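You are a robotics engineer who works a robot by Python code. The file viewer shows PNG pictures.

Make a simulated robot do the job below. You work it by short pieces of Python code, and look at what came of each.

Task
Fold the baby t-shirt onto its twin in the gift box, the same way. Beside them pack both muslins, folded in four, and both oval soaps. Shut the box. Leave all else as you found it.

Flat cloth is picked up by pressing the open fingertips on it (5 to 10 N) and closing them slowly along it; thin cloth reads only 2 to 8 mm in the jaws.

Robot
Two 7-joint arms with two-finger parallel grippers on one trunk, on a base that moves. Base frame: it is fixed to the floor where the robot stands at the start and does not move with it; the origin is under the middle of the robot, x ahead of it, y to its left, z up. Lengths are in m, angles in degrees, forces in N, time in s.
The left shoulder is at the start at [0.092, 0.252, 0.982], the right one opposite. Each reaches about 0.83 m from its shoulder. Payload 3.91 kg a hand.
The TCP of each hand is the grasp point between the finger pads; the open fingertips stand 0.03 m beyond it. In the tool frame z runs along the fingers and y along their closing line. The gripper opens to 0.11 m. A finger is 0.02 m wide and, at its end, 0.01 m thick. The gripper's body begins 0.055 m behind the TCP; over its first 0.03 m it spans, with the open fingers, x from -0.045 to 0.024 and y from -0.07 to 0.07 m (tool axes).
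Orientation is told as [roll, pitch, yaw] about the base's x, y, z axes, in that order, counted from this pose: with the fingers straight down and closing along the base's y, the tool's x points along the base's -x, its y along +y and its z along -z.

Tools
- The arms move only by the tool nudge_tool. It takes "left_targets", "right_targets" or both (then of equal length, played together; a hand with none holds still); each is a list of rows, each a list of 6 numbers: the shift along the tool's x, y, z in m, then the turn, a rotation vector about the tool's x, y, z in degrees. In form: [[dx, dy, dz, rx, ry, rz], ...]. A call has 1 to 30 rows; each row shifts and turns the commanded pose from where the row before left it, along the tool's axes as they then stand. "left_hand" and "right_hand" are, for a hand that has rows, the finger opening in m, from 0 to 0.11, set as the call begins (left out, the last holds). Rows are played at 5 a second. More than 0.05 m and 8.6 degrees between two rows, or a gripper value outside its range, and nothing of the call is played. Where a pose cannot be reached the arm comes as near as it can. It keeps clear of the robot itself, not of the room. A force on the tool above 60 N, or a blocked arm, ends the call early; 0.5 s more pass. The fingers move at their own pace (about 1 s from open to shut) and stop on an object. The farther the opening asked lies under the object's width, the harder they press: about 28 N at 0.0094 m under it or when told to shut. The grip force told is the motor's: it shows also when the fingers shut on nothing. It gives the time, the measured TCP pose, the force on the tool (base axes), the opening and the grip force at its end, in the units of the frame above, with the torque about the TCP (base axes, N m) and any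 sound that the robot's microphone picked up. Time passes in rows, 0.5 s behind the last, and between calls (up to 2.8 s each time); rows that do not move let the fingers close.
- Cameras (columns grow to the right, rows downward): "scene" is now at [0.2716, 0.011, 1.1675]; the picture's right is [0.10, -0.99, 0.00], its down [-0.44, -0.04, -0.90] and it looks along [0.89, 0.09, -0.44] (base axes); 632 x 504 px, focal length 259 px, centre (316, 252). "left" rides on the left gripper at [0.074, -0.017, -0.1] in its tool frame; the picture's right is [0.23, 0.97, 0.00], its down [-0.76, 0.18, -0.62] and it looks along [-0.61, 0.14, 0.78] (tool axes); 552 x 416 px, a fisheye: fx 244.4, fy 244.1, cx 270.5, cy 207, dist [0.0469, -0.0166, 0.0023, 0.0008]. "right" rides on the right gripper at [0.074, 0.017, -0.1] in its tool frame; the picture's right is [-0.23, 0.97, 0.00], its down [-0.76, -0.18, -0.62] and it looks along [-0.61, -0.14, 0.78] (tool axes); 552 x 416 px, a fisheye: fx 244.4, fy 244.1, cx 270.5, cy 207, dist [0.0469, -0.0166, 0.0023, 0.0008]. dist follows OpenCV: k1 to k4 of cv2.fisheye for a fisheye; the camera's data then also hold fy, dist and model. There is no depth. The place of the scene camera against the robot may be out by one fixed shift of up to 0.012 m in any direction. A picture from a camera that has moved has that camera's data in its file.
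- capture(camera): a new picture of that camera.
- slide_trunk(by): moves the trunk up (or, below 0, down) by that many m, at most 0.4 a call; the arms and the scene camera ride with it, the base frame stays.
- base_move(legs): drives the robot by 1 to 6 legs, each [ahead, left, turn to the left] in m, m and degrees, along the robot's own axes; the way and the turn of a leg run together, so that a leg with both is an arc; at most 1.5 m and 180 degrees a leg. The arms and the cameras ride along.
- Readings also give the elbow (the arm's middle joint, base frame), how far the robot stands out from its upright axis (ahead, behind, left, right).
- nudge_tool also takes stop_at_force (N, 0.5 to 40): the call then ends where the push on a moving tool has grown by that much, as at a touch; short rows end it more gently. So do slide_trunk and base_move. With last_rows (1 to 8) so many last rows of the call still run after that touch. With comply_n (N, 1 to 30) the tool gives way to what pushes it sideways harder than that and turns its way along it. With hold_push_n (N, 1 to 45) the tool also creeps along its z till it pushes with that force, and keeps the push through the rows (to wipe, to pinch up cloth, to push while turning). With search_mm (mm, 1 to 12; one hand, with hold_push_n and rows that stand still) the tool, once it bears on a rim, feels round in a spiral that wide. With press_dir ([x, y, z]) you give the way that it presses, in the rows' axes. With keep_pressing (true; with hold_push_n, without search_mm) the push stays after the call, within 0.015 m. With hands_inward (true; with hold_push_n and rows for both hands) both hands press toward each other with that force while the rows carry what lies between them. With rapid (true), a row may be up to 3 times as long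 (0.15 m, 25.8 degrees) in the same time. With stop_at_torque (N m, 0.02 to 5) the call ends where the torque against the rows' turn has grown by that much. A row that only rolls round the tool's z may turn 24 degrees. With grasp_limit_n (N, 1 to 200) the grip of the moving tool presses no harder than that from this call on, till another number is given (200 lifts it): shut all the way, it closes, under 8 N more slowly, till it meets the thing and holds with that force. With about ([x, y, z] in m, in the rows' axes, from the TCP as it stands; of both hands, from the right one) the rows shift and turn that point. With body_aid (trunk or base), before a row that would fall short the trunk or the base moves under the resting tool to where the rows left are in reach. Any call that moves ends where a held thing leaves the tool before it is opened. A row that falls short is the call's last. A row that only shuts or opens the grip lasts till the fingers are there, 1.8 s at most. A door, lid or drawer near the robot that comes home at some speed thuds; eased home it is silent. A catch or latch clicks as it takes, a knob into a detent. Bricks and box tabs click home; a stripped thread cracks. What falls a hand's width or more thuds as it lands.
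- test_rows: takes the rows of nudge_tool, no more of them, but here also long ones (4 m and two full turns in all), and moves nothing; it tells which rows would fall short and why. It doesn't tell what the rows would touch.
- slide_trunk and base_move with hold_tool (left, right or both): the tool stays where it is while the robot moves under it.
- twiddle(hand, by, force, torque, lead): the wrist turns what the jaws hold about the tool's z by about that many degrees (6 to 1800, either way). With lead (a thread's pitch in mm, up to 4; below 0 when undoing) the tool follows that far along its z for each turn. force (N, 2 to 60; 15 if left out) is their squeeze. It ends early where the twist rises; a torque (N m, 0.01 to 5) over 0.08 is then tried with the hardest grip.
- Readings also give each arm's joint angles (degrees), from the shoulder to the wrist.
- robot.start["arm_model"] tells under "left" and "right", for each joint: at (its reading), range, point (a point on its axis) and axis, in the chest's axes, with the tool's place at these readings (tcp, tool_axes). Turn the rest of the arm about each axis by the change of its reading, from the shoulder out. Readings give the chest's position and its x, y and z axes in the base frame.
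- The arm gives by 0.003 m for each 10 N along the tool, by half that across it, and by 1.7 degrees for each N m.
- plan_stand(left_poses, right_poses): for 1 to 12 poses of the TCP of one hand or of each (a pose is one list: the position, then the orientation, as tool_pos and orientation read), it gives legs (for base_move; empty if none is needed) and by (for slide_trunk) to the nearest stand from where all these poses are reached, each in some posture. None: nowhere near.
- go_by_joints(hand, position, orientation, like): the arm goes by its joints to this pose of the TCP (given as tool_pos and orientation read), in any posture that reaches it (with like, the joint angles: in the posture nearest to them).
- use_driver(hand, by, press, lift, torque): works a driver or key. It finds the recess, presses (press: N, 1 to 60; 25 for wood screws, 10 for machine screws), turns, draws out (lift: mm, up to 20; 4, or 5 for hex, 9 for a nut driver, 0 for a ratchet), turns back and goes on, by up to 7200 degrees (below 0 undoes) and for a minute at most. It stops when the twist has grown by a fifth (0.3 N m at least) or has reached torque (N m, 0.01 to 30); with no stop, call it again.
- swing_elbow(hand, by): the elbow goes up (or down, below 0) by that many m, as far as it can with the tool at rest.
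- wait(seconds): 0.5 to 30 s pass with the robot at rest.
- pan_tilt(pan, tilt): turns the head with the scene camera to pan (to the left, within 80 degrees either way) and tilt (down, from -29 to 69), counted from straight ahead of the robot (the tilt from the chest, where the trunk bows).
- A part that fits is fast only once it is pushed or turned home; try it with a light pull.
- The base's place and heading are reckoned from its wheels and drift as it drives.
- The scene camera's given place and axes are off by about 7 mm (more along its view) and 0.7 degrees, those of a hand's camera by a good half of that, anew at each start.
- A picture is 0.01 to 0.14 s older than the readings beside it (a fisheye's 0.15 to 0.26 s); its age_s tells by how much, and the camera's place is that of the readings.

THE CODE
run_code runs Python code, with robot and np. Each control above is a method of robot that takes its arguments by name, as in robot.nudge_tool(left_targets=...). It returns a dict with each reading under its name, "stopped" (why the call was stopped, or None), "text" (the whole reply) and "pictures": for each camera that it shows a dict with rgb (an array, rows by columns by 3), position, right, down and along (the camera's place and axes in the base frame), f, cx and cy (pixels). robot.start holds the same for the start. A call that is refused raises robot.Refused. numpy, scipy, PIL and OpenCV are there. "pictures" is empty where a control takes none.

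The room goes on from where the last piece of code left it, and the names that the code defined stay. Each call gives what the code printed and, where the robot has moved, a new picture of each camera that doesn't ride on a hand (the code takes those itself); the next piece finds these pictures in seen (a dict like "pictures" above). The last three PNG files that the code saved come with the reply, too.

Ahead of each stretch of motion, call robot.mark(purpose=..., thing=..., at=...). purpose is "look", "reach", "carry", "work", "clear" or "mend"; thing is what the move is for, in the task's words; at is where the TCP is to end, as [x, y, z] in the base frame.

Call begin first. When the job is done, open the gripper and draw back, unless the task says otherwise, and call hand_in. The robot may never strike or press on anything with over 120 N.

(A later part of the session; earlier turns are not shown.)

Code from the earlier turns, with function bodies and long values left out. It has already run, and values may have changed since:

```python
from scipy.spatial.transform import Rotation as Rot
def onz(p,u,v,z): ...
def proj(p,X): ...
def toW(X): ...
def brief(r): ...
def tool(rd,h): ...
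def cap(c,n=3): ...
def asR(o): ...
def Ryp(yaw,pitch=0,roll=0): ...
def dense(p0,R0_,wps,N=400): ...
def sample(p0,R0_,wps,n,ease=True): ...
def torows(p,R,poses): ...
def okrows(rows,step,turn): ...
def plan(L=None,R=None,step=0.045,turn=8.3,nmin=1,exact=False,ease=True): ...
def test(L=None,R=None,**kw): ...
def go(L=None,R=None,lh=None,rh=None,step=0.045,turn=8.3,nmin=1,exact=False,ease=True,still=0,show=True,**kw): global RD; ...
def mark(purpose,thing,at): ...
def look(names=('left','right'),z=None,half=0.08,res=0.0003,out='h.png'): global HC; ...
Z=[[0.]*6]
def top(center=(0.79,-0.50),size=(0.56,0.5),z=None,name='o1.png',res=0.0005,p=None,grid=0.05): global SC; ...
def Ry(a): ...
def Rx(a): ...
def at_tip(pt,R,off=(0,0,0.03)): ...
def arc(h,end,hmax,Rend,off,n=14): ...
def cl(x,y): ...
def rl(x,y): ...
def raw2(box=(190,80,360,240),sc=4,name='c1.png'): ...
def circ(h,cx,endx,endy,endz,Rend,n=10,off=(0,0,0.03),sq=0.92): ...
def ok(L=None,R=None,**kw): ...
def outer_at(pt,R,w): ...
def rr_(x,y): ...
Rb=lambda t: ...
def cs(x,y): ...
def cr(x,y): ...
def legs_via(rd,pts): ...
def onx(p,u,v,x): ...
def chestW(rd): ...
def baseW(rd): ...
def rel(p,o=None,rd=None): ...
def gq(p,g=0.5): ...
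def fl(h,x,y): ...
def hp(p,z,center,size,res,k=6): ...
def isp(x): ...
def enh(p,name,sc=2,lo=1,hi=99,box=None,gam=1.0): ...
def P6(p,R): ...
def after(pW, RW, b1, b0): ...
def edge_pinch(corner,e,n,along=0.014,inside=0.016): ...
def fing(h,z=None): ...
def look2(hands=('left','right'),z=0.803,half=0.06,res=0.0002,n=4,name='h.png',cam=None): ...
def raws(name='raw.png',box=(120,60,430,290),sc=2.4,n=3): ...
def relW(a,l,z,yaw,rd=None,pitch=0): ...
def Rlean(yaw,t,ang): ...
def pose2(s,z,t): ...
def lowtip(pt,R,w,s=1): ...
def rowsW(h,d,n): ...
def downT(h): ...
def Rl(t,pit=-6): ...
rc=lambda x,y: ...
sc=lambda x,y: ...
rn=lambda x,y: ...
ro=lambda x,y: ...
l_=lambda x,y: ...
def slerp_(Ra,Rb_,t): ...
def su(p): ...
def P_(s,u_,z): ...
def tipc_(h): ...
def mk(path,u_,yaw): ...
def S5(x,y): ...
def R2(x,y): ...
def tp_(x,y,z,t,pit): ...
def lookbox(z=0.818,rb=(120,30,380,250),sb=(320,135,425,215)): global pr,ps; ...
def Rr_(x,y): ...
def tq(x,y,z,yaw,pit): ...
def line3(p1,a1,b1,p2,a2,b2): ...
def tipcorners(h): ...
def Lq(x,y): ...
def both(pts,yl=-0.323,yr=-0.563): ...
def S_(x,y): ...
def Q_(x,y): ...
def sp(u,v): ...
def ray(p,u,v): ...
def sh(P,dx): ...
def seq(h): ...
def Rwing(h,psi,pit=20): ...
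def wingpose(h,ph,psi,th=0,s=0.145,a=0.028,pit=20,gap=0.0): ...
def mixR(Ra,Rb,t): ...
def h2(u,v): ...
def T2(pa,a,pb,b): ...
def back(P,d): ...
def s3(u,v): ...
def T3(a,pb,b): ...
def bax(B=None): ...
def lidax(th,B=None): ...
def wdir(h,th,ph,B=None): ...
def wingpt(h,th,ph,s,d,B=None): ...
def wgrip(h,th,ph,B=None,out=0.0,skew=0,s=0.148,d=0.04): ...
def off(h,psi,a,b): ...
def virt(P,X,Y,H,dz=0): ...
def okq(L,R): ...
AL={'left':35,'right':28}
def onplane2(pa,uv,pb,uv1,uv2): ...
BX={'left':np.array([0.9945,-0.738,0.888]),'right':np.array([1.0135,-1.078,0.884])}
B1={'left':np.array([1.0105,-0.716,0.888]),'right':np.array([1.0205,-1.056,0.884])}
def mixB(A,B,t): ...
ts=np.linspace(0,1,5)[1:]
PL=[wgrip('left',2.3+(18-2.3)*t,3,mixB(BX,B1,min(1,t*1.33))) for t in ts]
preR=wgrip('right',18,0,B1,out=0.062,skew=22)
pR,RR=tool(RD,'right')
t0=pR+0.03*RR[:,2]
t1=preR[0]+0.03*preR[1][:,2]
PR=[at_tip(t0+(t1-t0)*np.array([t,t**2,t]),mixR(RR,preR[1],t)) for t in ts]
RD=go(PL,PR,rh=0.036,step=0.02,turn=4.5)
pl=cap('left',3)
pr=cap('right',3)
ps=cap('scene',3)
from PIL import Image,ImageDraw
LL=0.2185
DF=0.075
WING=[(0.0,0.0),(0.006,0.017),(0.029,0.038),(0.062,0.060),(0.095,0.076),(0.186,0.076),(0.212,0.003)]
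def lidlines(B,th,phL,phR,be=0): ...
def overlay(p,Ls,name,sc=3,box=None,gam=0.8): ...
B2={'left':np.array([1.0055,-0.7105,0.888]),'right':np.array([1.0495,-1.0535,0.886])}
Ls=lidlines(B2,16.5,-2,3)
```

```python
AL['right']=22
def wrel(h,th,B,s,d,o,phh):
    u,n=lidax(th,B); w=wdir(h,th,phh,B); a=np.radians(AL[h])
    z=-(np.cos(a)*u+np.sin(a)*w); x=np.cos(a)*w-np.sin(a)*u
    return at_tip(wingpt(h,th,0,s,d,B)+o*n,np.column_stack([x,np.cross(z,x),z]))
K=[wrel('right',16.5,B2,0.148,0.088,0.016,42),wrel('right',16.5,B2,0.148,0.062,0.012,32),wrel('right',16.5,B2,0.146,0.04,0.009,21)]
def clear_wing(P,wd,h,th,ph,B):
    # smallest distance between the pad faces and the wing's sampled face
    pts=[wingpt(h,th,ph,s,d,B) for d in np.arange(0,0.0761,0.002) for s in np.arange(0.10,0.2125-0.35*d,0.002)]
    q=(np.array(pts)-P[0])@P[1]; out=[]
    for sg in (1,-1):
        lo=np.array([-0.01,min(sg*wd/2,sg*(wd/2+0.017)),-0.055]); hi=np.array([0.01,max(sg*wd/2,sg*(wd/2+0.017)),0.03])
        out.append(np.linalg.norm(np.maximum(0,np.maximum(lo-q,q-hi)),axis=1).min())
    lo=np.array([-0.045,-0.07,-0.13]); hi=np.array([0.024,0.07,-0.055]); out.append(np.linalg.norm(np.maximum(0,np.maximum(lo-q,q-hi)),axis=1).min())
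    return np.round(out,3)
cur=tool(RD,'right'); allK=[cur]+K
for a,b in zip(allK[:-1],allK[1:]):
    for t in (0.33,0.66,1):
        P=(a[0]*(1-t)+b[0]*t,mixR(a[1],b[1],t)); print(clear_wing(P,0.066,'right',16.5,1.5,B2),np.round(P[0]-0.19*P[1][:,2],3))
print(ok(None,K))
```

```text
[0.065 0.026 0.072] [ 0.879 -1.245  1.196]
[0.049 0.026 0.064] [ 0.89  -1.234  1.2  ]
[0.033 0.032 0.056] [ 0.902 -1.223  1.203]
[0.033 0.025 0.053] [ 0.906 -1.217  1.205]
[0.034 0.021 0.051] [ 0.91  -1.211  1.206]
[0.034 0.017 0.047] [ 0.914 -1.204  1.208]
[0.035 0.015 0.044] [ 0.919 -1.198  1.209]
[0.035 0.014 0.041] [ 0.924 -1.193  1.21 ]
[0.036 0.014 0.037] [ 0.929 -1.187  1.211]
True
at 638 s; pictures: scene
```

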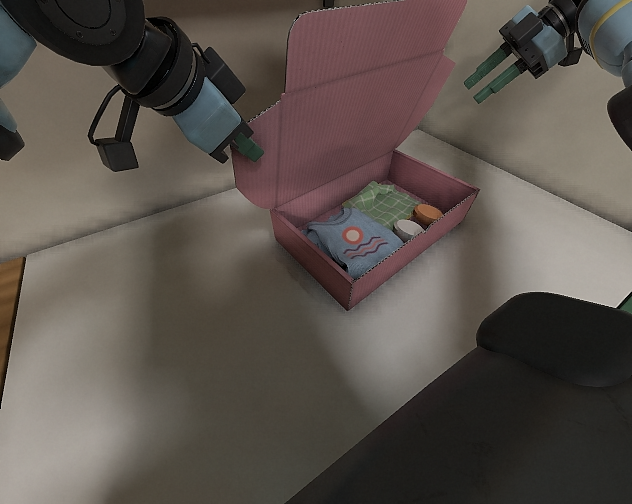

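```python
K[2]=wrel('right',16.5,B2,0.146,0.04,0.0125,21)
assert ok(None,K)
mark('reach','gift box lid right wing',K[2][0])
RD=go(None,K,rh=0.068,step=0.02,turn=6)
pr=cap('right',3); enh(pr,'r0.png',sc=2)
if np.linalg.norm(RD['right_wrist_force'])<2.5:
    RD=robot.nudge_tool(right_targets=Z*2,right_hand=0.0,grasp_limit_n=20); brief(RD)
print(RD['left_moment'],RD['right_moment'])
pr=cap('right',3); ps=cap('scene',3)
enh(pr,'r.png',sc=2); enh(ps,'s.png',sc=3,box=(100,0,520,330))
```

```text
l W[ 0.9521 -0.66    1.0525] o[ 20.9 -33.8 -97. ] F[-1.6 -1.3  2.7] w 0.0030 f 17.3
r W[ 0.9911 -1.1115  1.0483] o[-17.1 -26.8  83.2] F[0.2 0.4 0.4] w 0.0680 f 0.2
t 640.2 base W[ 0.4106 -0.5162] -0.2 chest z 1.055 stopped: None
right joints allow a turn about the tool's z of: [270.0, -70.0]
l W[ 0.954  -0.6601  1.0524] o[ 21.2 -33.8 -97.1] F[ 1.9 -3.1  2.6] w 0.0030 f 17.4
r W[ 0.9915 -1.11    1.0471] o[-17.3 -26.7  84. ] F[-2.1  4.2 -0.1] w 0.0027 f 27.7
t 643.2 base W[ 0.4107 -0.5163] -0.2 chest z 1.055 stopped: None
right joints allow a turn about the tool's z of: [270.0, -70.0]
[-0.08, 0.31, 0.22] [0.09, -0.11, 0.32]
at 643 s; pictures: scene, r0.png, r.png, s.png
```

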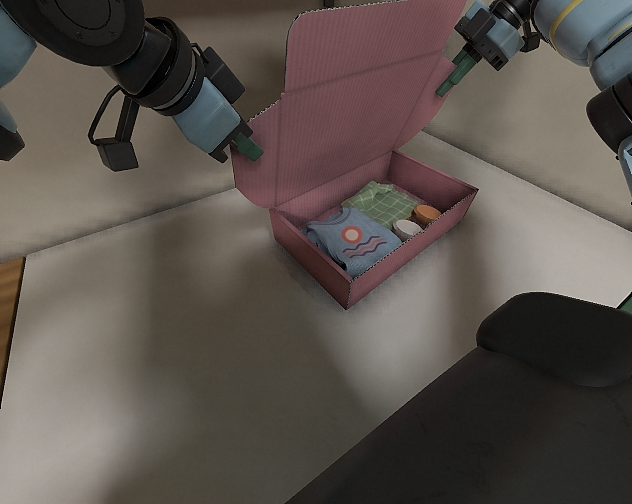

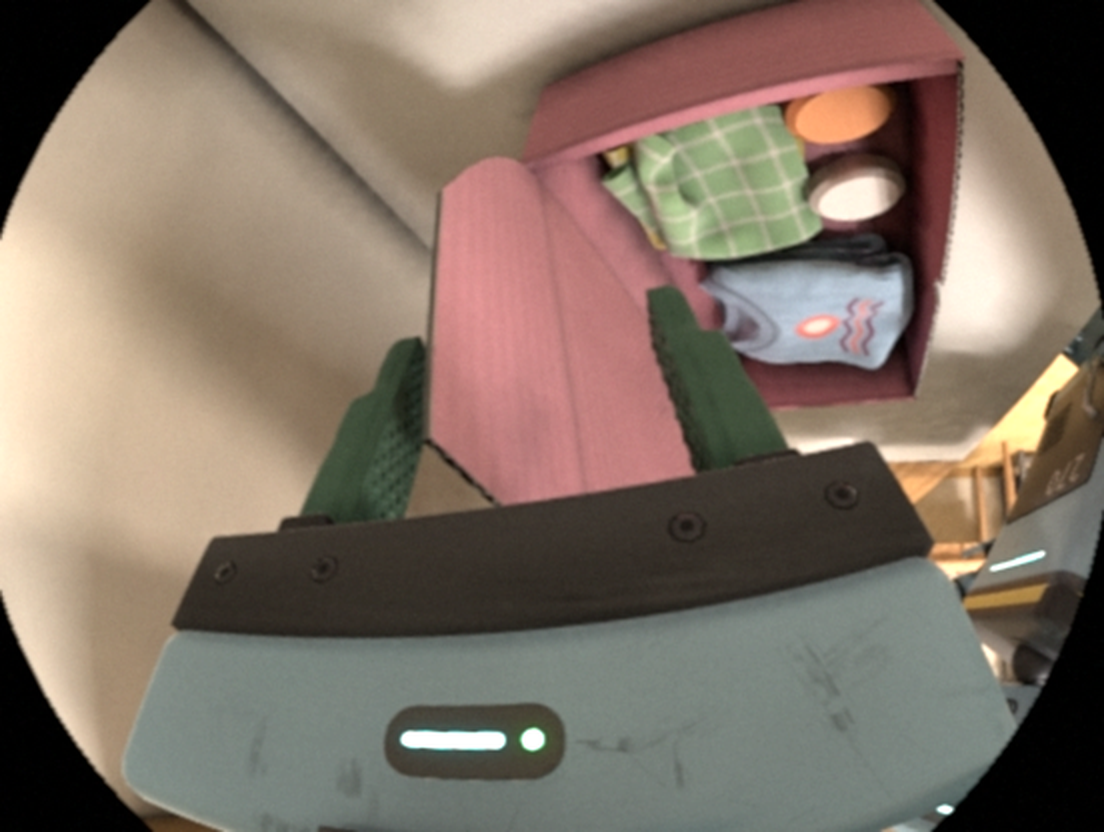

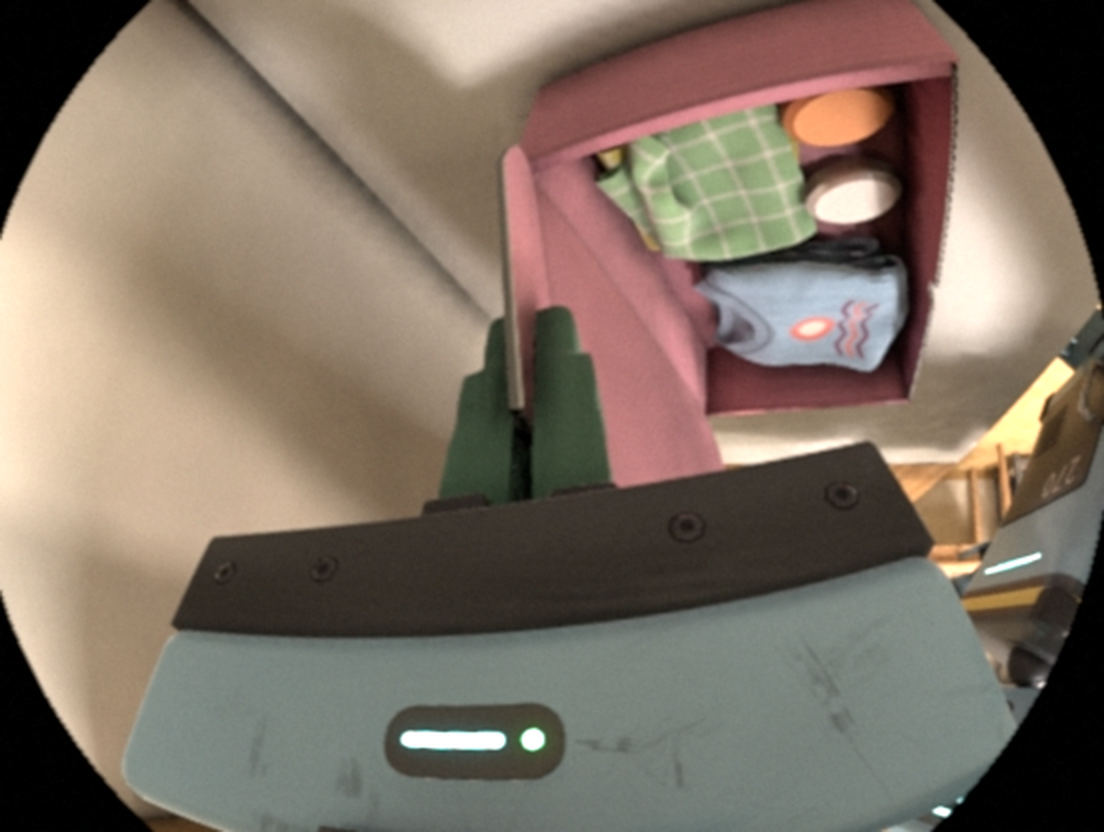

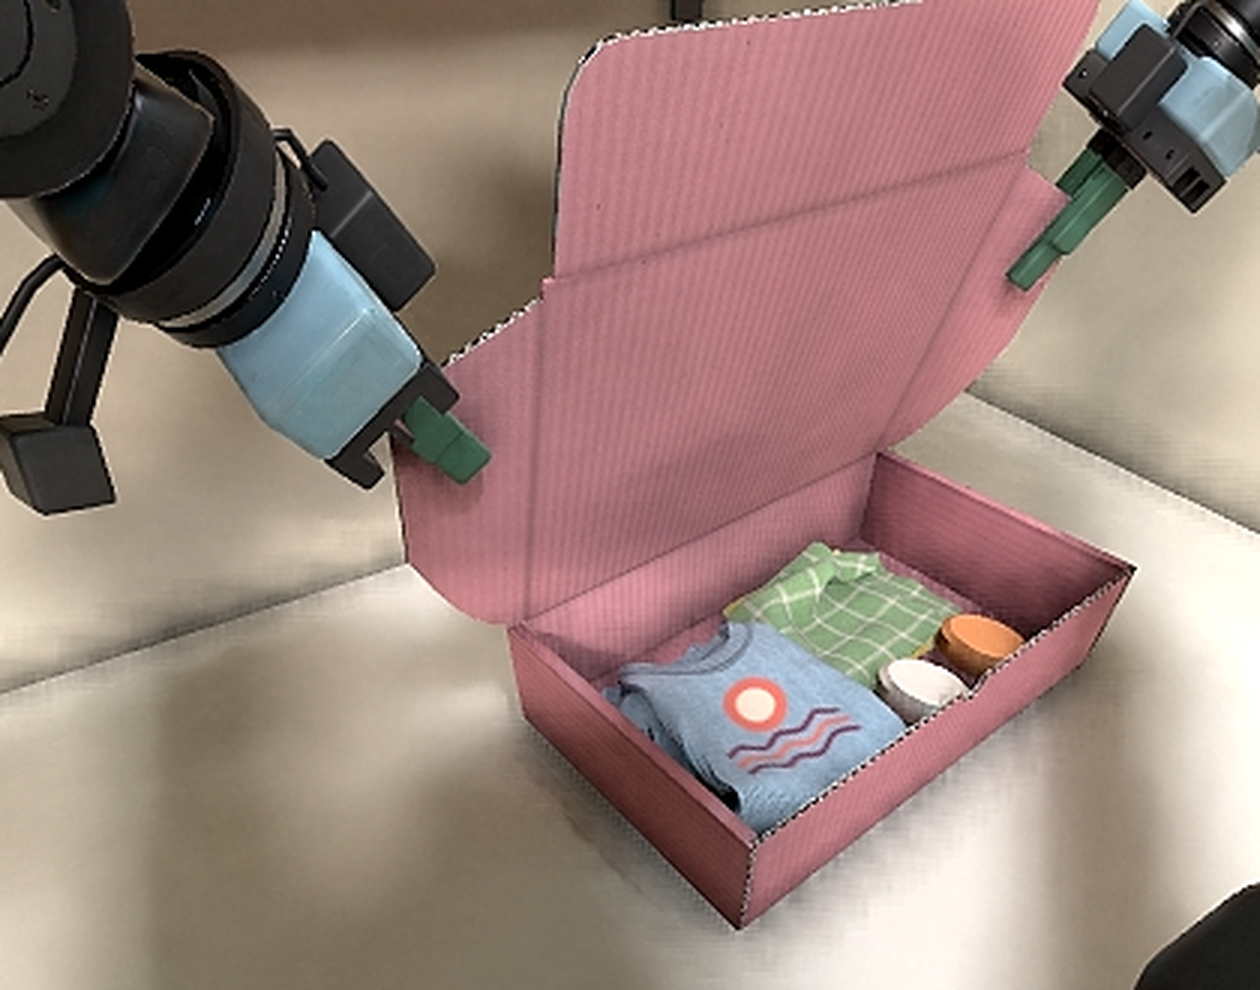

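```python
def fingerlines(h):
    p,R=tool(RD,h); Ls=[]
    for sg in (1,-1):
        y=sg*(RD[h+'_grip_width']/2+0.01)
        Ls.append([p+R@np.array(q) for q in [(-0.01,y,0.005),(-0.01,y,0.03),(0.01,y,0.03),(0.01,y,0.005)]])
    return Ls
pl=cap('left',3)
B2={'left':np.array([1.0075,-0.7085,0.888]),'right':np.array([1.051,-1.0515,0.886])}
Ls=lidlines(B2,16.8,-2,20)+fingerlines('left')+fingerlines('right')
overlay(pr,Ls,'r.png',sc=4,box=(200,0,480,270)); overlay(ps,Ls,'s.png',sc=4.5,box=(210,0,500,230)); overlay(pl,Ls,'l.png',sc=4,box=(50,0,330,270))
def wframe(h,th,ph,B):
    u,n=lidax(th,B); w=wdir(h,th,ph,B); return B[h],np.column_stack([u,w,np.cross(u,w)])
for h,ph in (('left',-2),('right',20)):
    o,M=wframe(h,16.8,ph,B2); p,R=tool(RD,h); print(h,np.round(M.T@(p+0.03*R[:,2]-o),4),np.round(M.T@R,3))
```

```text
left [ 0.1468  0.037  -0.0009] [[-0.592  0.012 -0.806]
 [ 0.806 -0.001 -0.592]
 [-0.008 -1.    -0.009]]
right [0.1455 0.0422 0.0013] [[-0.371  0.005 -0.929]
 [ 0.929 -0.007 -0.371]
 [-0.008 -1.    -0.002]]
at 643 s; pictures: r.png, s.png, l.png
```

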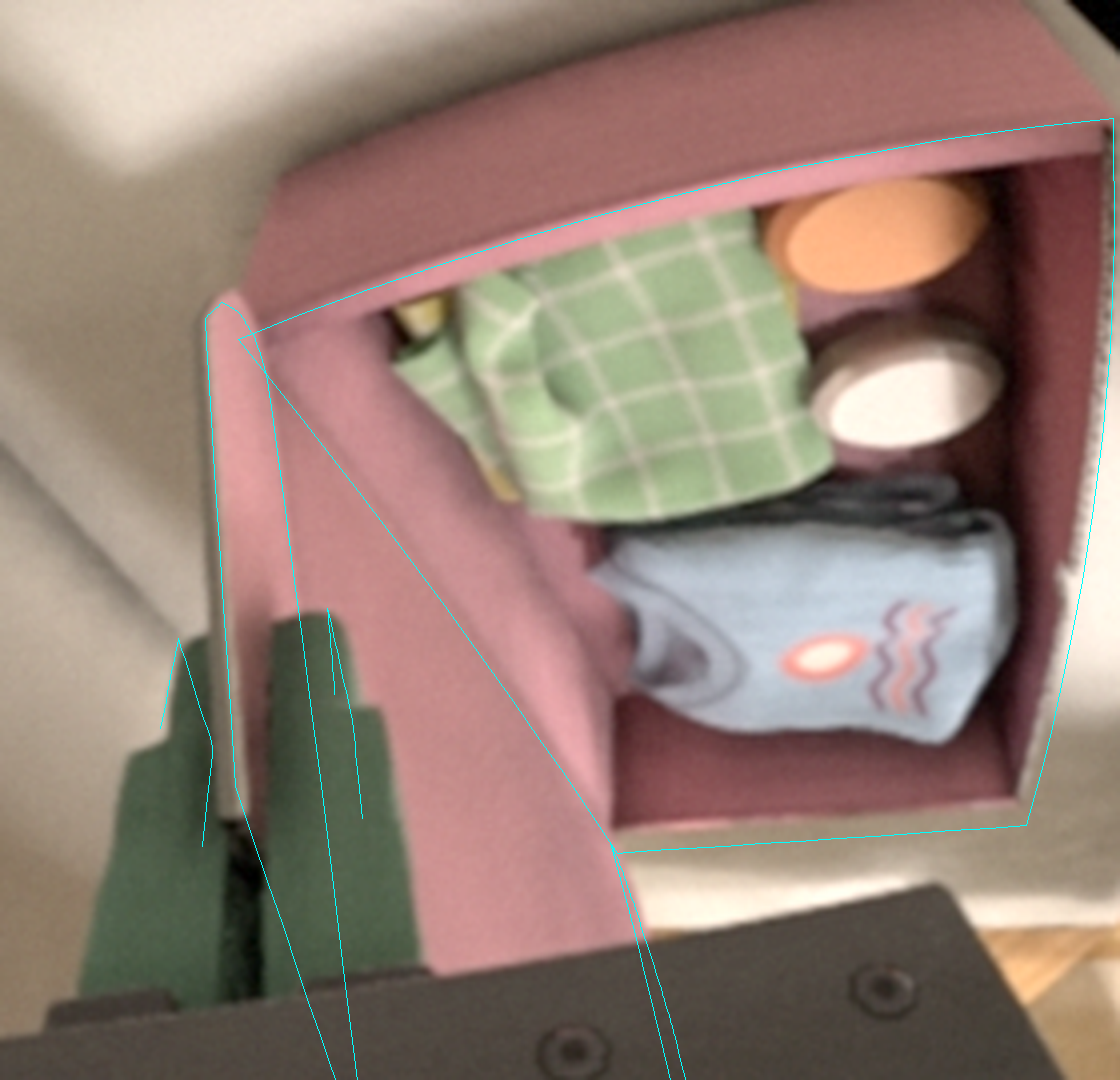

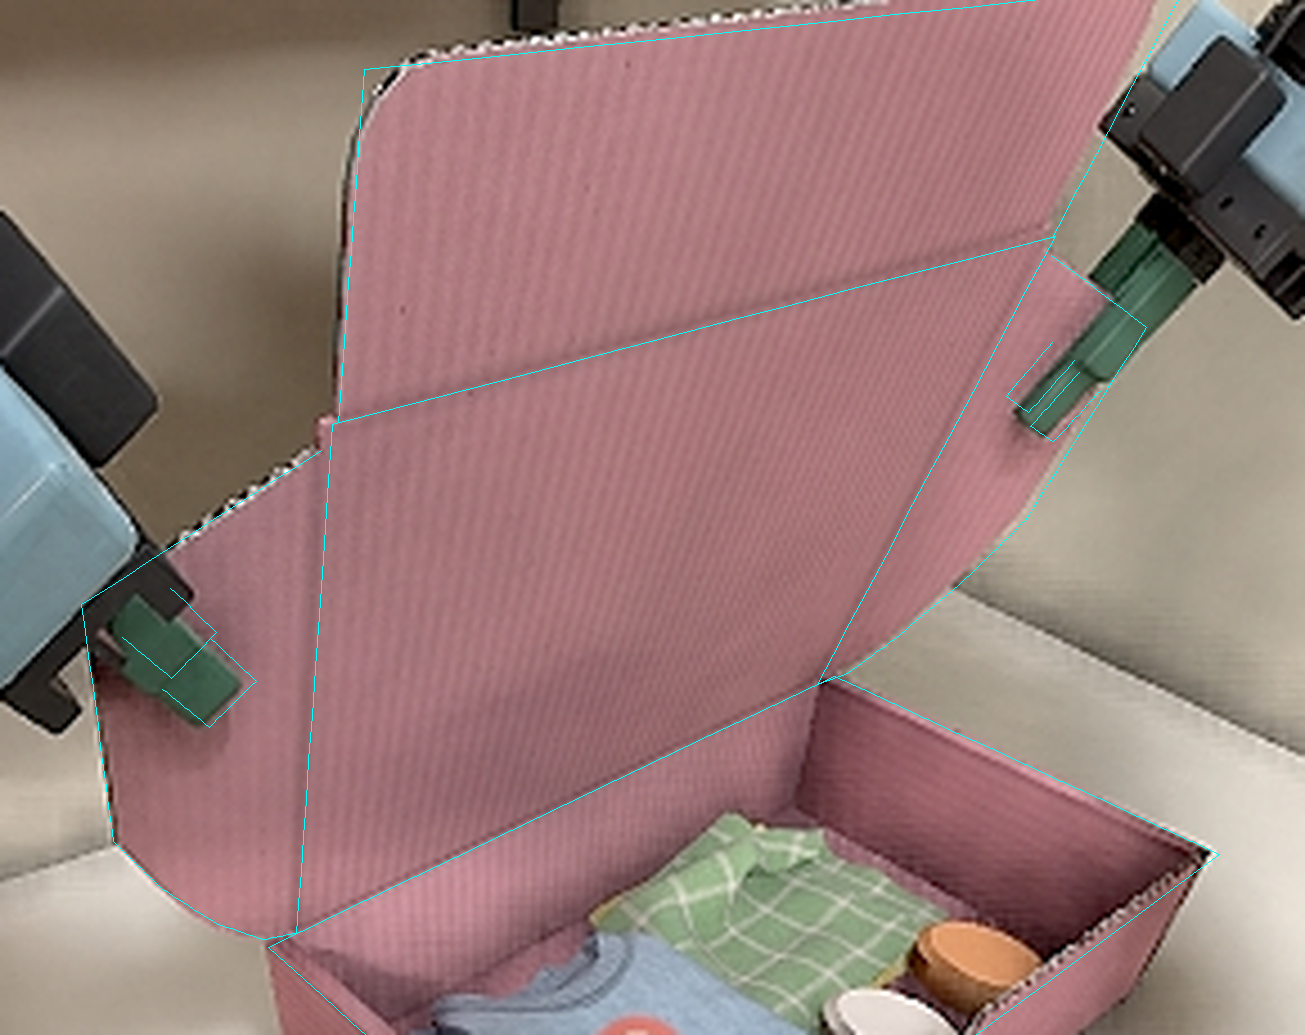

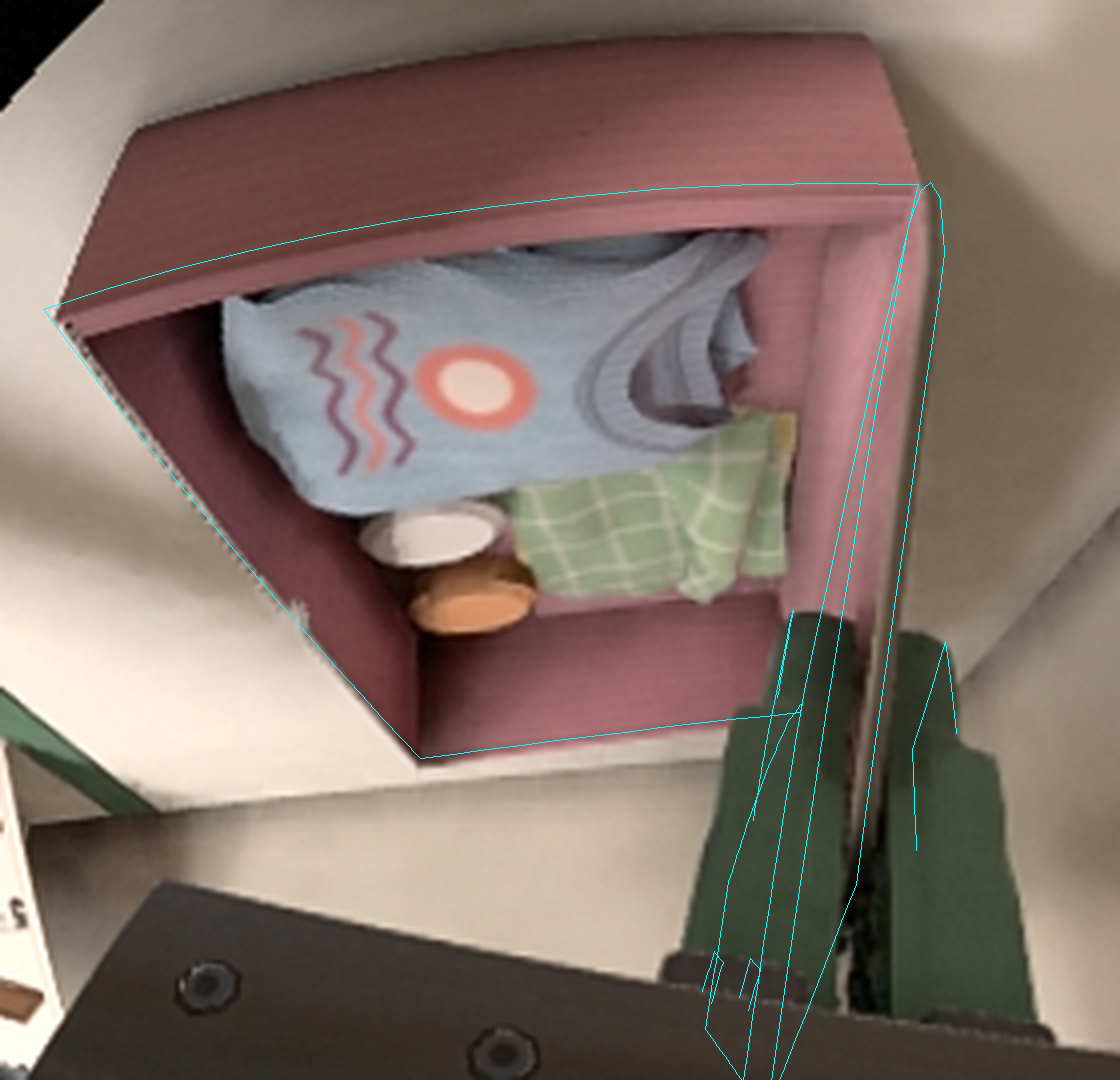

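```python
REL={}
for h,ph in (('left',-2),('right',20)):
    o,M=wframe(h,16.8,ph,B2); p,R=tool(RD,h); REL[h]=(M.T@(p-o),M.T@R)
def held(h,th,ph,B):
    o,M=wframe(h,th,ph,B); return (o+M@REL[h][0],M@REL[h][1])
WID=np.linalg.norm((B2['left']-B2['right'])[:2])
def mkB(cx,cy,yaw):
    e=np.array([-np.sin(np.radians(yaw)),np.cos(np.radians(yaw)),0])
    return {'left':np.array([cx,cy,0.888])+e*WID/2,'right':np.array([cx,cy,0.886])-e*WID/2}
c2=(B2['left']+B2['right'])/2; y2=np.degrees(np.arctan2(-bax(B2)[1][0],bax(B2)[1][1])); print(c2,y2,WID)
B3=mkB(1.025,-0.882,0)
def bendpath(h,ph0,ph1,th1=12,n=6):
    return [held(h,16.8+(th1-16.8)*min(1,2*t),ph0+(ph1-ph0)*t,mkB(c2[0]+(1.025-c2[0])*t,c2[1]+(-0.882-c2[1])*t,y2*(1-t))) for t in np.linspace(0,1,n+1)[1:]]
for e in (65,72,80,90): print('left to',e,okq(bendpath('left',-2,e),None))
print('right',okq(None,bendpath('right',20,105)+[held('right',th,95,B3) for th in (30,52)]))
for st in [(0.4106,-0.5162,0,0.2),(0.4106,-0.5162,-10,0.1),(0.36,-0.5162,-10,0),(0.33,-0.51,-12,0),(0.31,-0.5162,0,0),(0.31,-0.5162,-6,0),(0.30,-0.51,-12,0),(0.27,-0.5162,-6,0),(0.33,-0.51,-10,0.1)]:
    r=[]
    t1=[held('left',12,ph,B3) for ph in (30,65,100)]
    for P in (t1,t1+[held('left',th,95,B3) for th in (30,52)]): r.append(okq(virt(P,*st),None)[:52])
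    r.append(okq(None,virt([held('right',12,100,B3)]+[held('right',th,95,B3) for th in (30,52)],*st))[:52])
    print(st,r)
```

```text
[ 1.0292 -0.88    0.887 ] 7.227788937358549 0.3457473788765434
left to 65 ok
left to 72 ok
left to 80 NO (row 11: the arm would meet the robot's body; short by 0.004 m and 4.0 degr
left to 90 NO (row 11: the arm would meet the robot's body; short by 0.004 m and 4.0 degr
right ok
(0.4106, -0.5162, 0, 0.2) ["NO (row 17: the arm would meet the robot's body; sho", "NO (row 17: the arm would meet the robot's body; sho", 'ok']
(0.4106, -0.5162, -10, 0.1) ['ok', "NO (row 22: the arm would meet the robot's body; sho", 'ok']
(0.36, -0.5162, -10, 0) ['ok', "NO (row 17: the arm would meet the robot's body; sho", 'ok']
(0.33, -0.51, -12, 0) ["NO (row 19: the arm would meet the robot's body; sho", 'ok', 'ok']
(0.31, -0.5162, 0, 0) ["NO (row 12: the arm would meet the robot's body; sho", "NO (row 12: the arm would meet the robot's body; sho", 'ok']
(0.31, -0.5162, -6, 0) ["NO (row 15: the arm would meet the robot's body; sho", "NO (row 15: the arm would meet the robot's body; sho", 'ok']
(0.3, -0.51, -12, 0) ["NO (row 20: the arm would meet the robot's body; sho", "NO (row 18: the arm would meet the robot's body; sho", 'ok']
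(0.27, -0.5162, -6, 0) ["NO (row 15: the arm would meet the robot's body; sho", "NO (row 16: the arm would meet the robot's body; sho", 'ok']
(0.33, -0.51, -10, 0.1) ['ok', 'ok', 'ok']
at 643 s; pictures: scene
```

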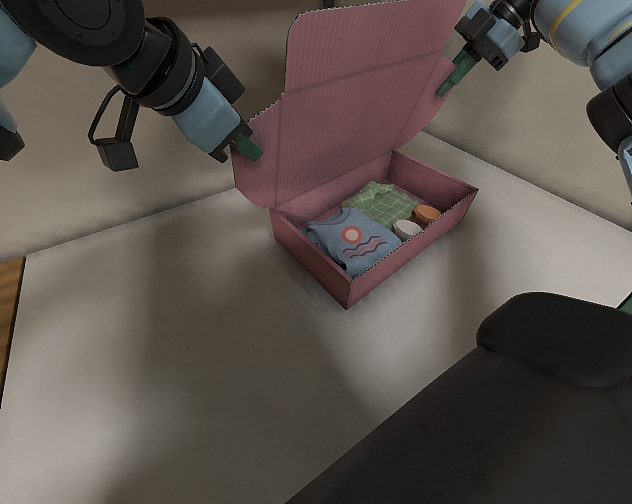

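```python
PLb=bendpath('left',-2,70,n=8); PRb=bendpath('right',20,90,n=8)
assert ok(PLb,PRb)
def creaseM(h,th,B):
    p,R=tool(RD,h); Rb=R@tool_B(h).T
    F=Rb@np.array(RD[h+'_wrist_force']); M=Rb@np.array(RD[h+'_moment'])
    Mo=M+np.cross(p-B[h],F); return 'crease M %.2f hinge M %.2f F %s'%(Mo@lidax(th,B)[0],Mo@bax(B)[1],np.round(F,1))
def tool_B(h): return tool(RD,h)[1]
print(np.round(toW(np.array([1.,0,0]))-toW(np.array([0.,0,0])),3))
mark('work','gift box lid wings',PRb[-1][0])
RD=go(PLb[:4],PRb[:4],step=0.015,turn=4.5)
Bh=mkB((c2[0]+1.025)/2,(c2[1]-0.882)/2,y2/2)
print(RD['left_wrist_force'],RD['left_moment'],RD['right_wrist_force'],RD['right_moment'])
ps=cap('scene',3); overlay(ps,lidlines(Bh,12,34,55),'s.png',sc=3.5,box=(190,0,520,320))
```

```text
[ 0.794 -0.607  0.   ]
l W[ 0.9463 -0.6677  1.0489] o[ 13.8 -42.3 -62.1] F[-1.9 -2.   2.1] w 0.0029 f 16.1
r W[ 0.9624 -1.0915  1.0468] o[ -8.3 -31.7  42. ] F[0.1 1.7 0.3] w 0.0029 f 17.1
t 645.8 base W[ 0.4106 -0.5162] -0.2 chest z 1.056 stopped: None
left joints allow a turn about the tool's z of: [210.0, -160.0]
right joints allow a turn about the tool's z of: [210.0, -130.0]
[-0.3, -2.7, 2.1] [-0.44, 0.51, -0.34] [-0.9, 1.4, 0.3] [0.07, -0.4, 0.21]
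at 646 s; pictures: scene, s.png
```

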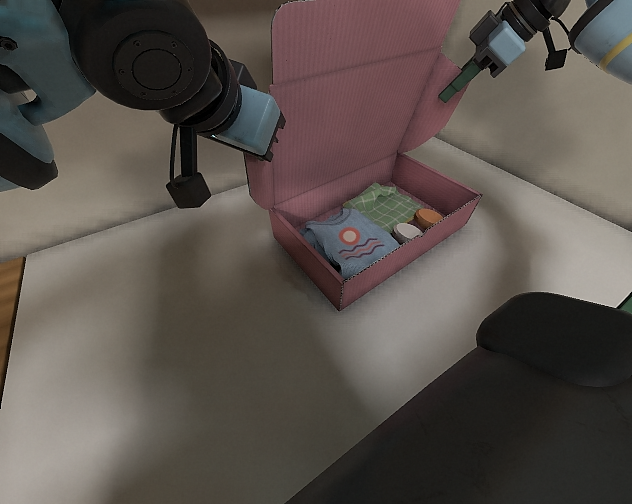

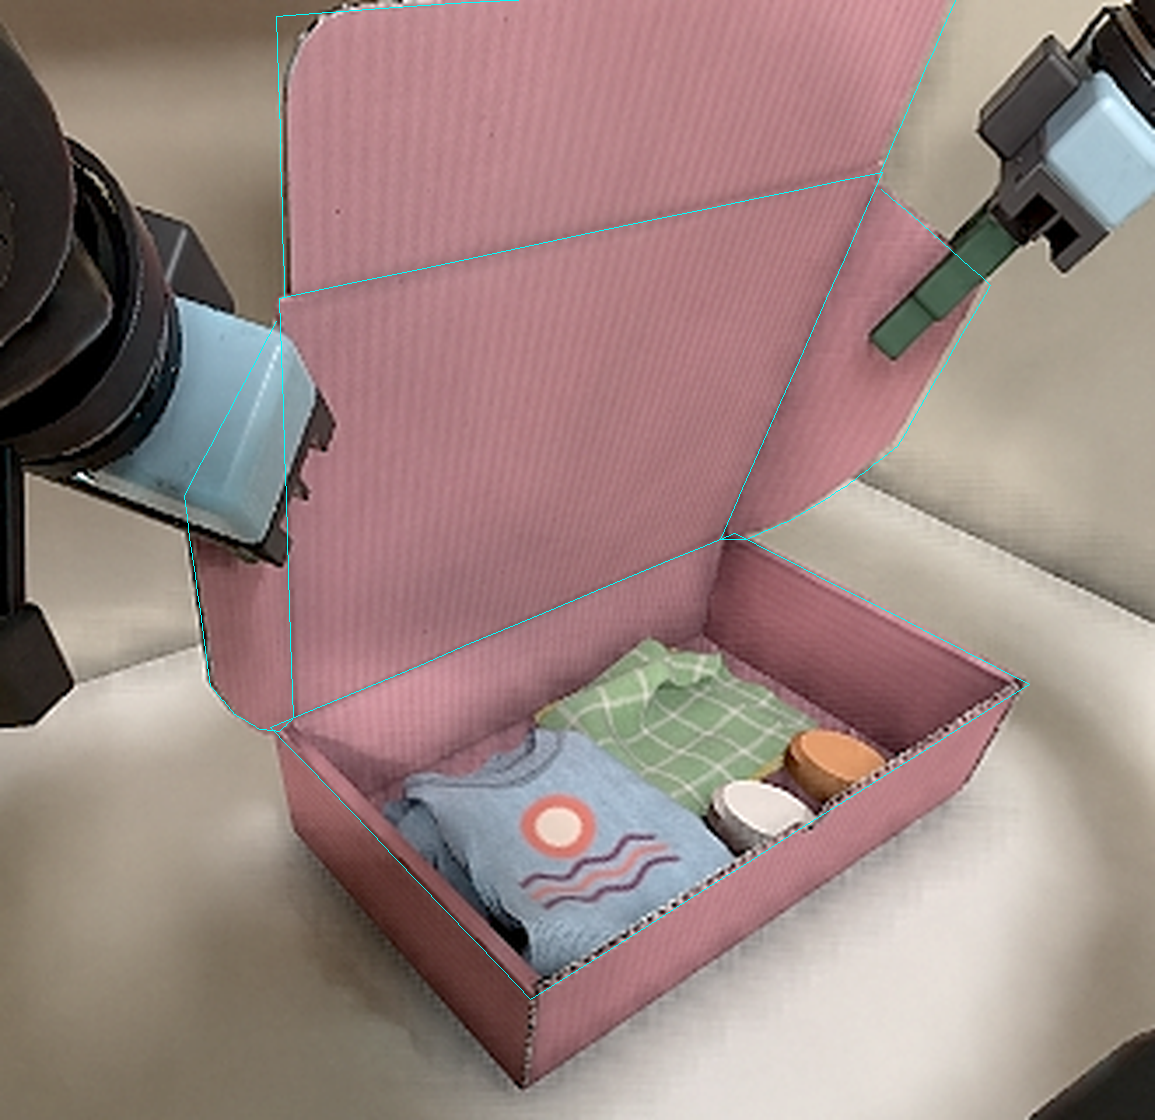

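```python
RBW=np.column_stack([toW(np.eye(3)[i])-toW(np.zeros(3)) for i in range(3)])
def loads(th,B):
    tot=0
    for h in ('left','right'):
        p,R=tool(RD,h); F=RBW@np.array(RD[h+'_wrist_force']); M=RBW@np.array(RD[h+'_moment'])
        Mo=M+np.cross(p-B[h],F); u,n=lidax(th,B); tot+=Mo@bax(B)[1]
        print(h,'crease %.2f hinge %.2f about n %.2f'%(Mo@u,Mo@bax(B)[1],Mo@n),'F',np.round(F,1),'M',np.round(M,2))
    print('hinge total %.2f'%tot)
loads(12,Bh)
RD=go(PLb[4:],PRb[4:],step=0.015,turn=4.5)
loads(12,B3)
pl=cap('left',3); pr=cap('right',3); ps=cap('scene',3)
Ls=lidlines(B3,12,70,90)
overlay(ps,Ls,'s.png',sc=3.5,box=(190,0,520,320)); overlay(pr,Ls,'r.png',sc=2); overlay(pl,Ls,'l.png',sc=2)
```

```text
left crease -0.21 hinge 0.49 about n -0.36 F [-1.9 -2.   2.1] M [-0.04  0.67 -0.34]
right crease 0.19 hinge -0.29 about n 0.46 F [0.1 1.7 0.3] M [-0.19 -0.36  0.21]
hinge total 0.21
l W[ 0.9403 -0.6897  1.0451] o[  6.2 -47.6 -24.1] F[-2.3 -0.2  4. ] w 0.0029 f 17.1
r W[ 0.9366 -1.0561  1.0455] o[ -0.2 -33.5  -0.6] F[ 0.4 -0.1  0.1] w 0.0029 f 17.5
t 649.1 base W[ 0.4106 -0.5162] -0.2 chest z 1.056 stopped: None
left joints allow a turn about the tool's z of: [230.0, -110.0]
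right joints allow a turn about the tool's z of: [150.0, -180.0]
left crease -0.26 hinge 0.57 about n 0.41 F [-2.3 -0.2  4. ] M [-0.45  0.58 -0.4 ]
right crease 0.15 hinge -0.22 about n 0.50 F [ 0.4 -0.1  0.1] M [-0.53 -0.3   0.04]
hinge total 0.35
at 649 s; pictures: scene, s.png, r.png, l.png
```

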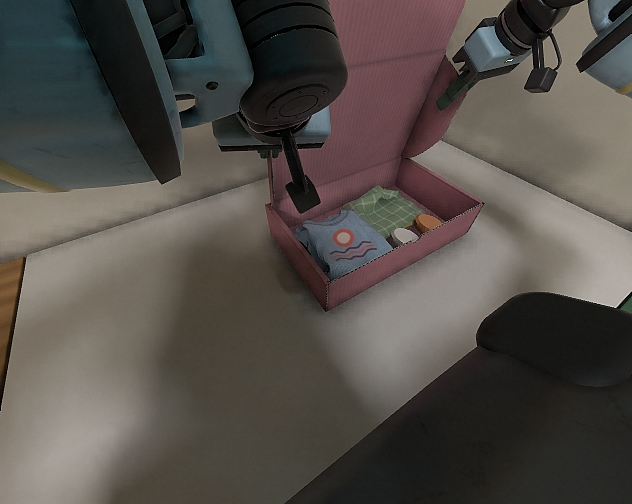

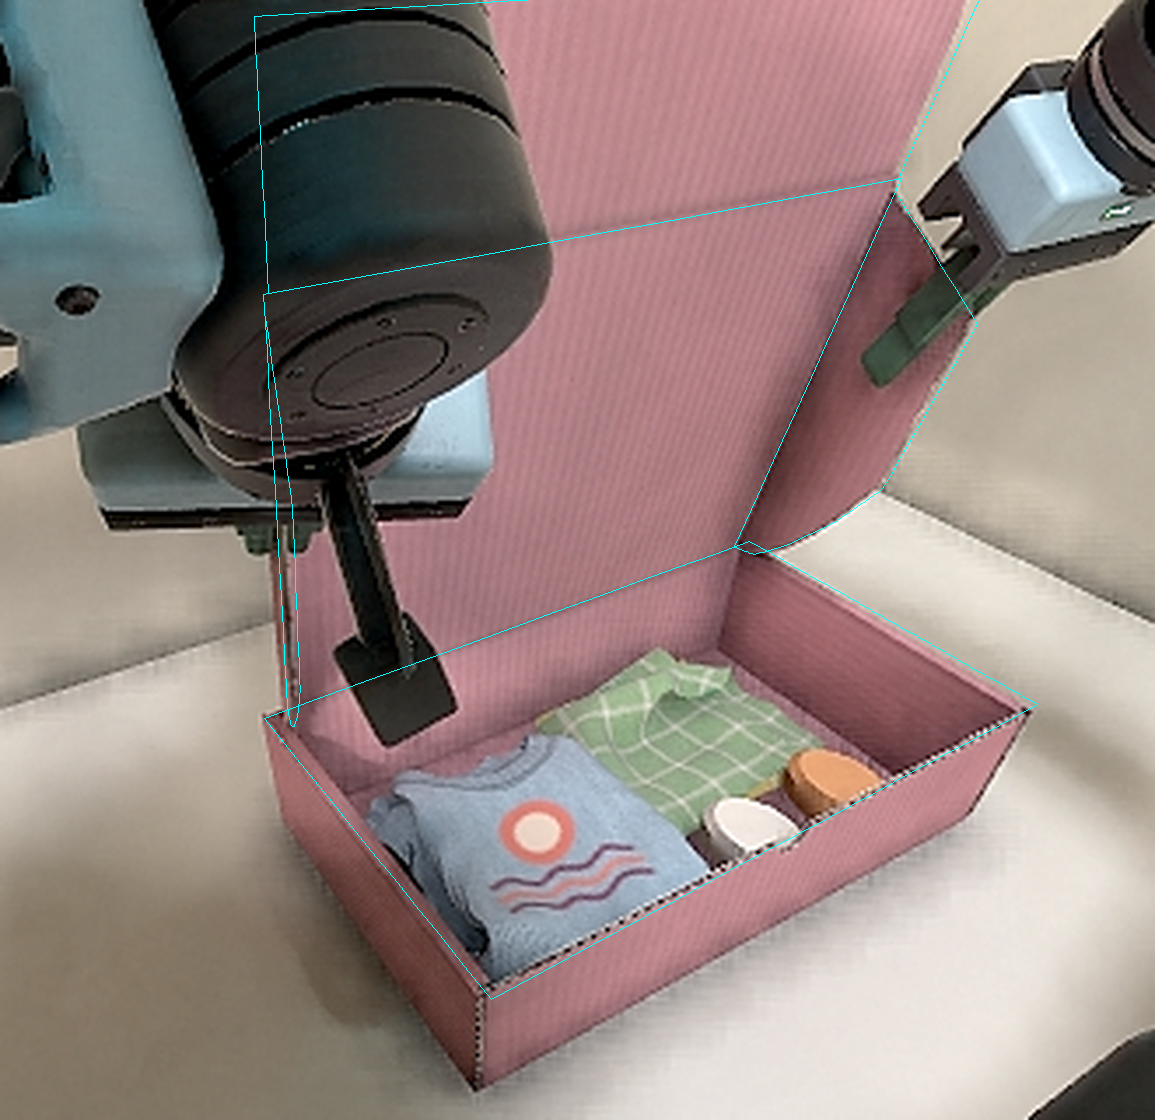

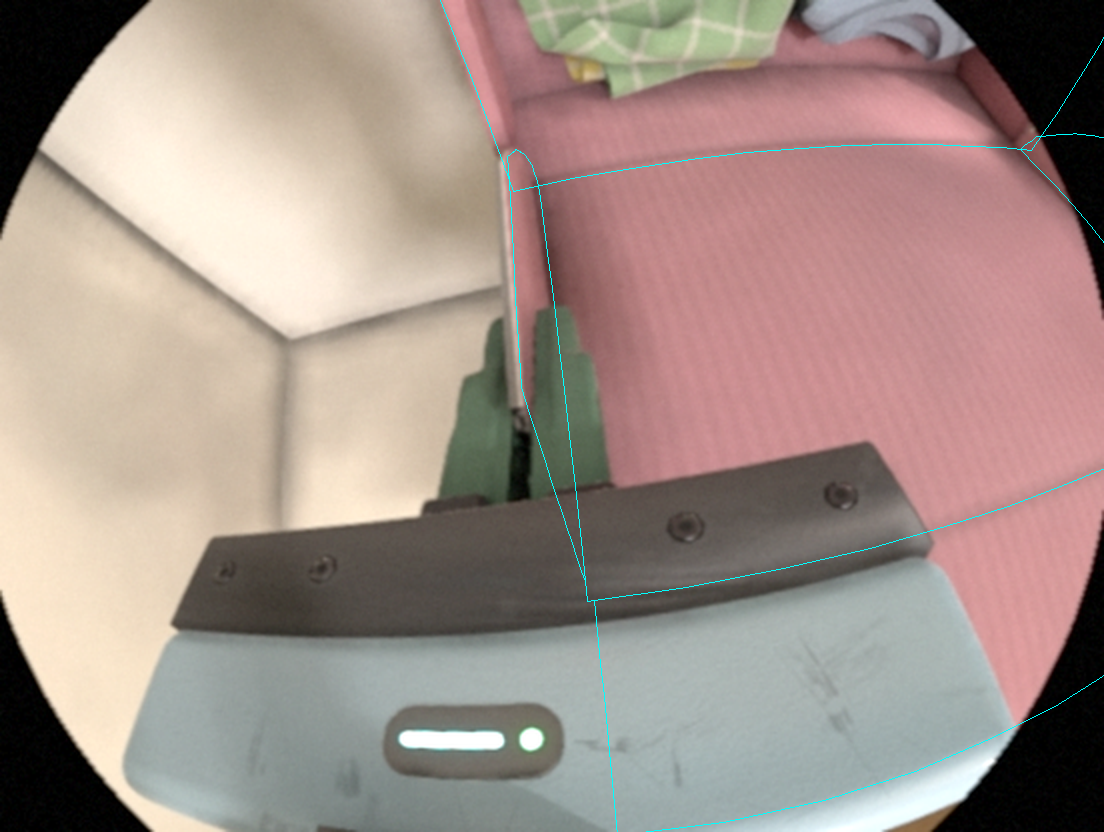

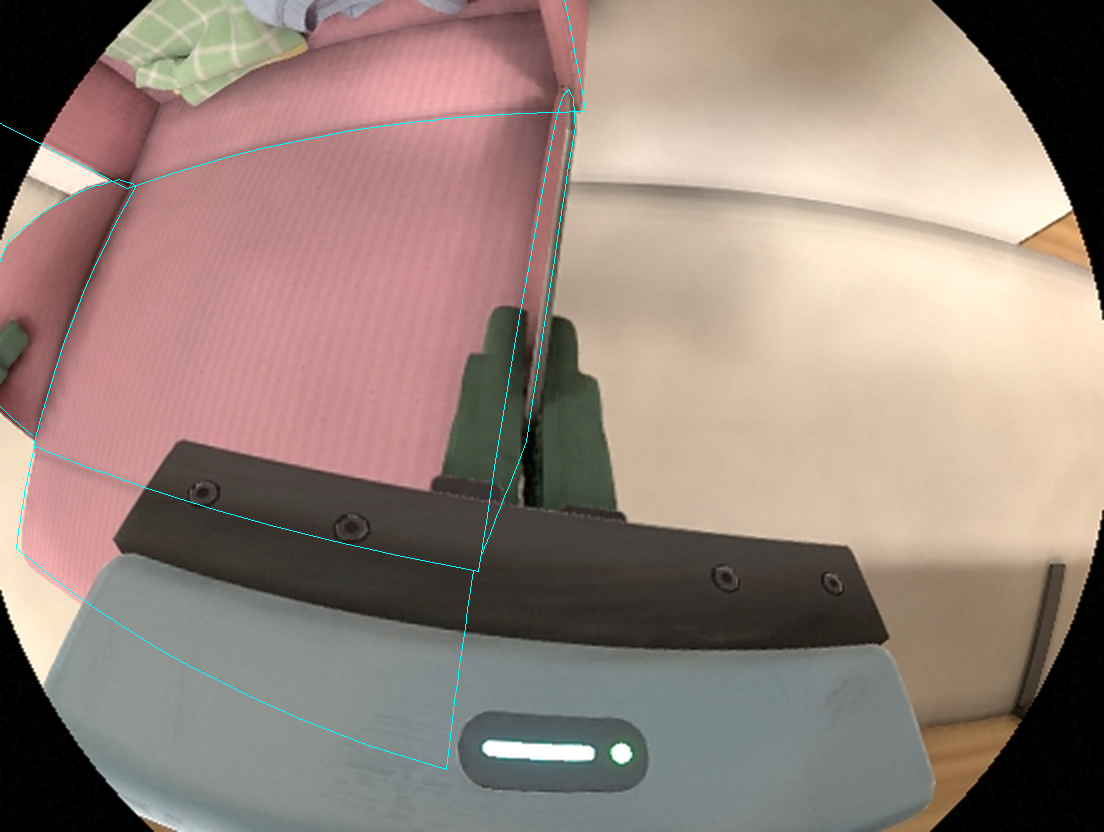

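```python
def fork(th,ph,phh,wd,B,s=0.15,d=0.05,al=35,gap=0.0):
    h='left'; u,n=lidax(th,B); w=wdir(h,th,phh,B); a=np.radians(al)
    z=-(np.cos(a)*u+np.sin(a)*w); x=np.cos(a)*w-np.sin(a)*u; R=np.column_stack([x,np.cross(z,x),z])
    no=wdir(h,th,ph-90,B)
    return (wingpt(h,th,ph,s,d,B)+(0.0015+gap)*no-R@np.array([-0.009,wd/2,0.029]),R)
f0=fork(12,70,62,0.036,B3,gap=0.013)
print(np.round(f0[0]-tool(RD,'left')[0],4),clear_wing(f0,0.036,'left',12,70,B3),clear_wing(f0,0.036,'left',12,58,B3))
for phh in (60,52,45):
    P=[f0]+[fork(12,ph,62+(phh-62)*(ph-70)/21,0.036,B3) for ph in (72,82,91)]
    print(phh,clear_wing(P[-1],0.036,'left',12,91,B3),[okq(P+[fork(th,91,phh,0.036,B3) for th in np.linspace(12,e,4)[1:]],None)[:50] for e in (30,40,50)])
```

```text
[-0.0205  0.0067 -0.0071] [0.014 0.018 0.042] [0.002 0.032 0.042]
60 [0.001 0.021 0.043] ['ok', 'ok', 'ok']
52 [0.001 0.018 0.044] ['ok', 'ok', 'ok']
45 [0.001 0.016 0.046] ['ok', 'ok', 'ok']
at 649 s; pictures: scene
```

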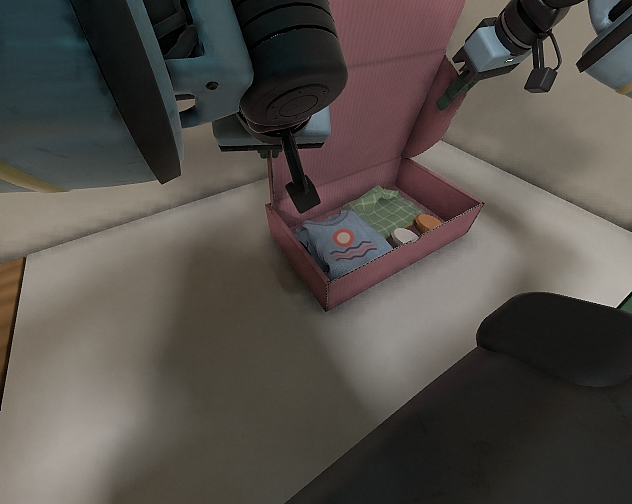

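```python
mark('work','gift box lid left wing',f0[0])
cur=tool(RD,'left')
dR=cur[1].T@f0[1]; dp=cur[1].T@(f0[0]-cur[0]); rv=Rot.from_matrix(dR).as_rotvec(degrees=True)
print(dp,rv)
rows=Z*1+[list(dp/2)+list(rv/2),list(Rot.from_rotvec(rv/2,degrees=True).as_matrix().T@dp/2)+list(rv/2)]
RD=robot.nudge_tool(left_targets=[[float(x) for x in r] for r in rows],left_hand=0.036)
brief(RD); loads(12,B3)
pl=cap('left',3); pr=cap('right',3); ps=cap('scene',3)
Ls=lidlines(B3,12,70,90)+lidlines(B3,12,60,90)[:1]
overlay(ps,Ls,'s.png',sc=3.5,box=(190,0,520,320)); overlay(pl,Ls,'l.png',sc=4,box=(160,0,400,280))
```

```text
[ 0.0197 -0.001  -0.0112] [4.7998 1.4556 6.4787]
l W[ 0.9207 -0.6818  1.0362] o[  9.5 -45.9 -33.8] F[-0.2  1.4  0.2] w 0.0357 f 0.7
r W[ 0.9363 -1.0558  1.0467] o[  0.3 -32.7  -0.7] F[-0.2  0.1 -0.2] w 0.0027 f 16.9
t 651.5 base W[ 0.4106 -0.5162] -0.2 chest z 1.056 stopped: None
left joints allow a turn about the tool's z of: [250.0, -120.0]
left crease -0.14 hinge -0.06 about n 0.34 F [-0.2  1.4  0.2] M [-0.1  -0.05 -0.07]
right crease 0.12 hinge 0.17 about n 0.28 F [-0.2  0.1 -0.2] M [-0.28  0.21  0.07]
hinge total 0.11
at 652 s; pictures: scene, s.png, l.png
```

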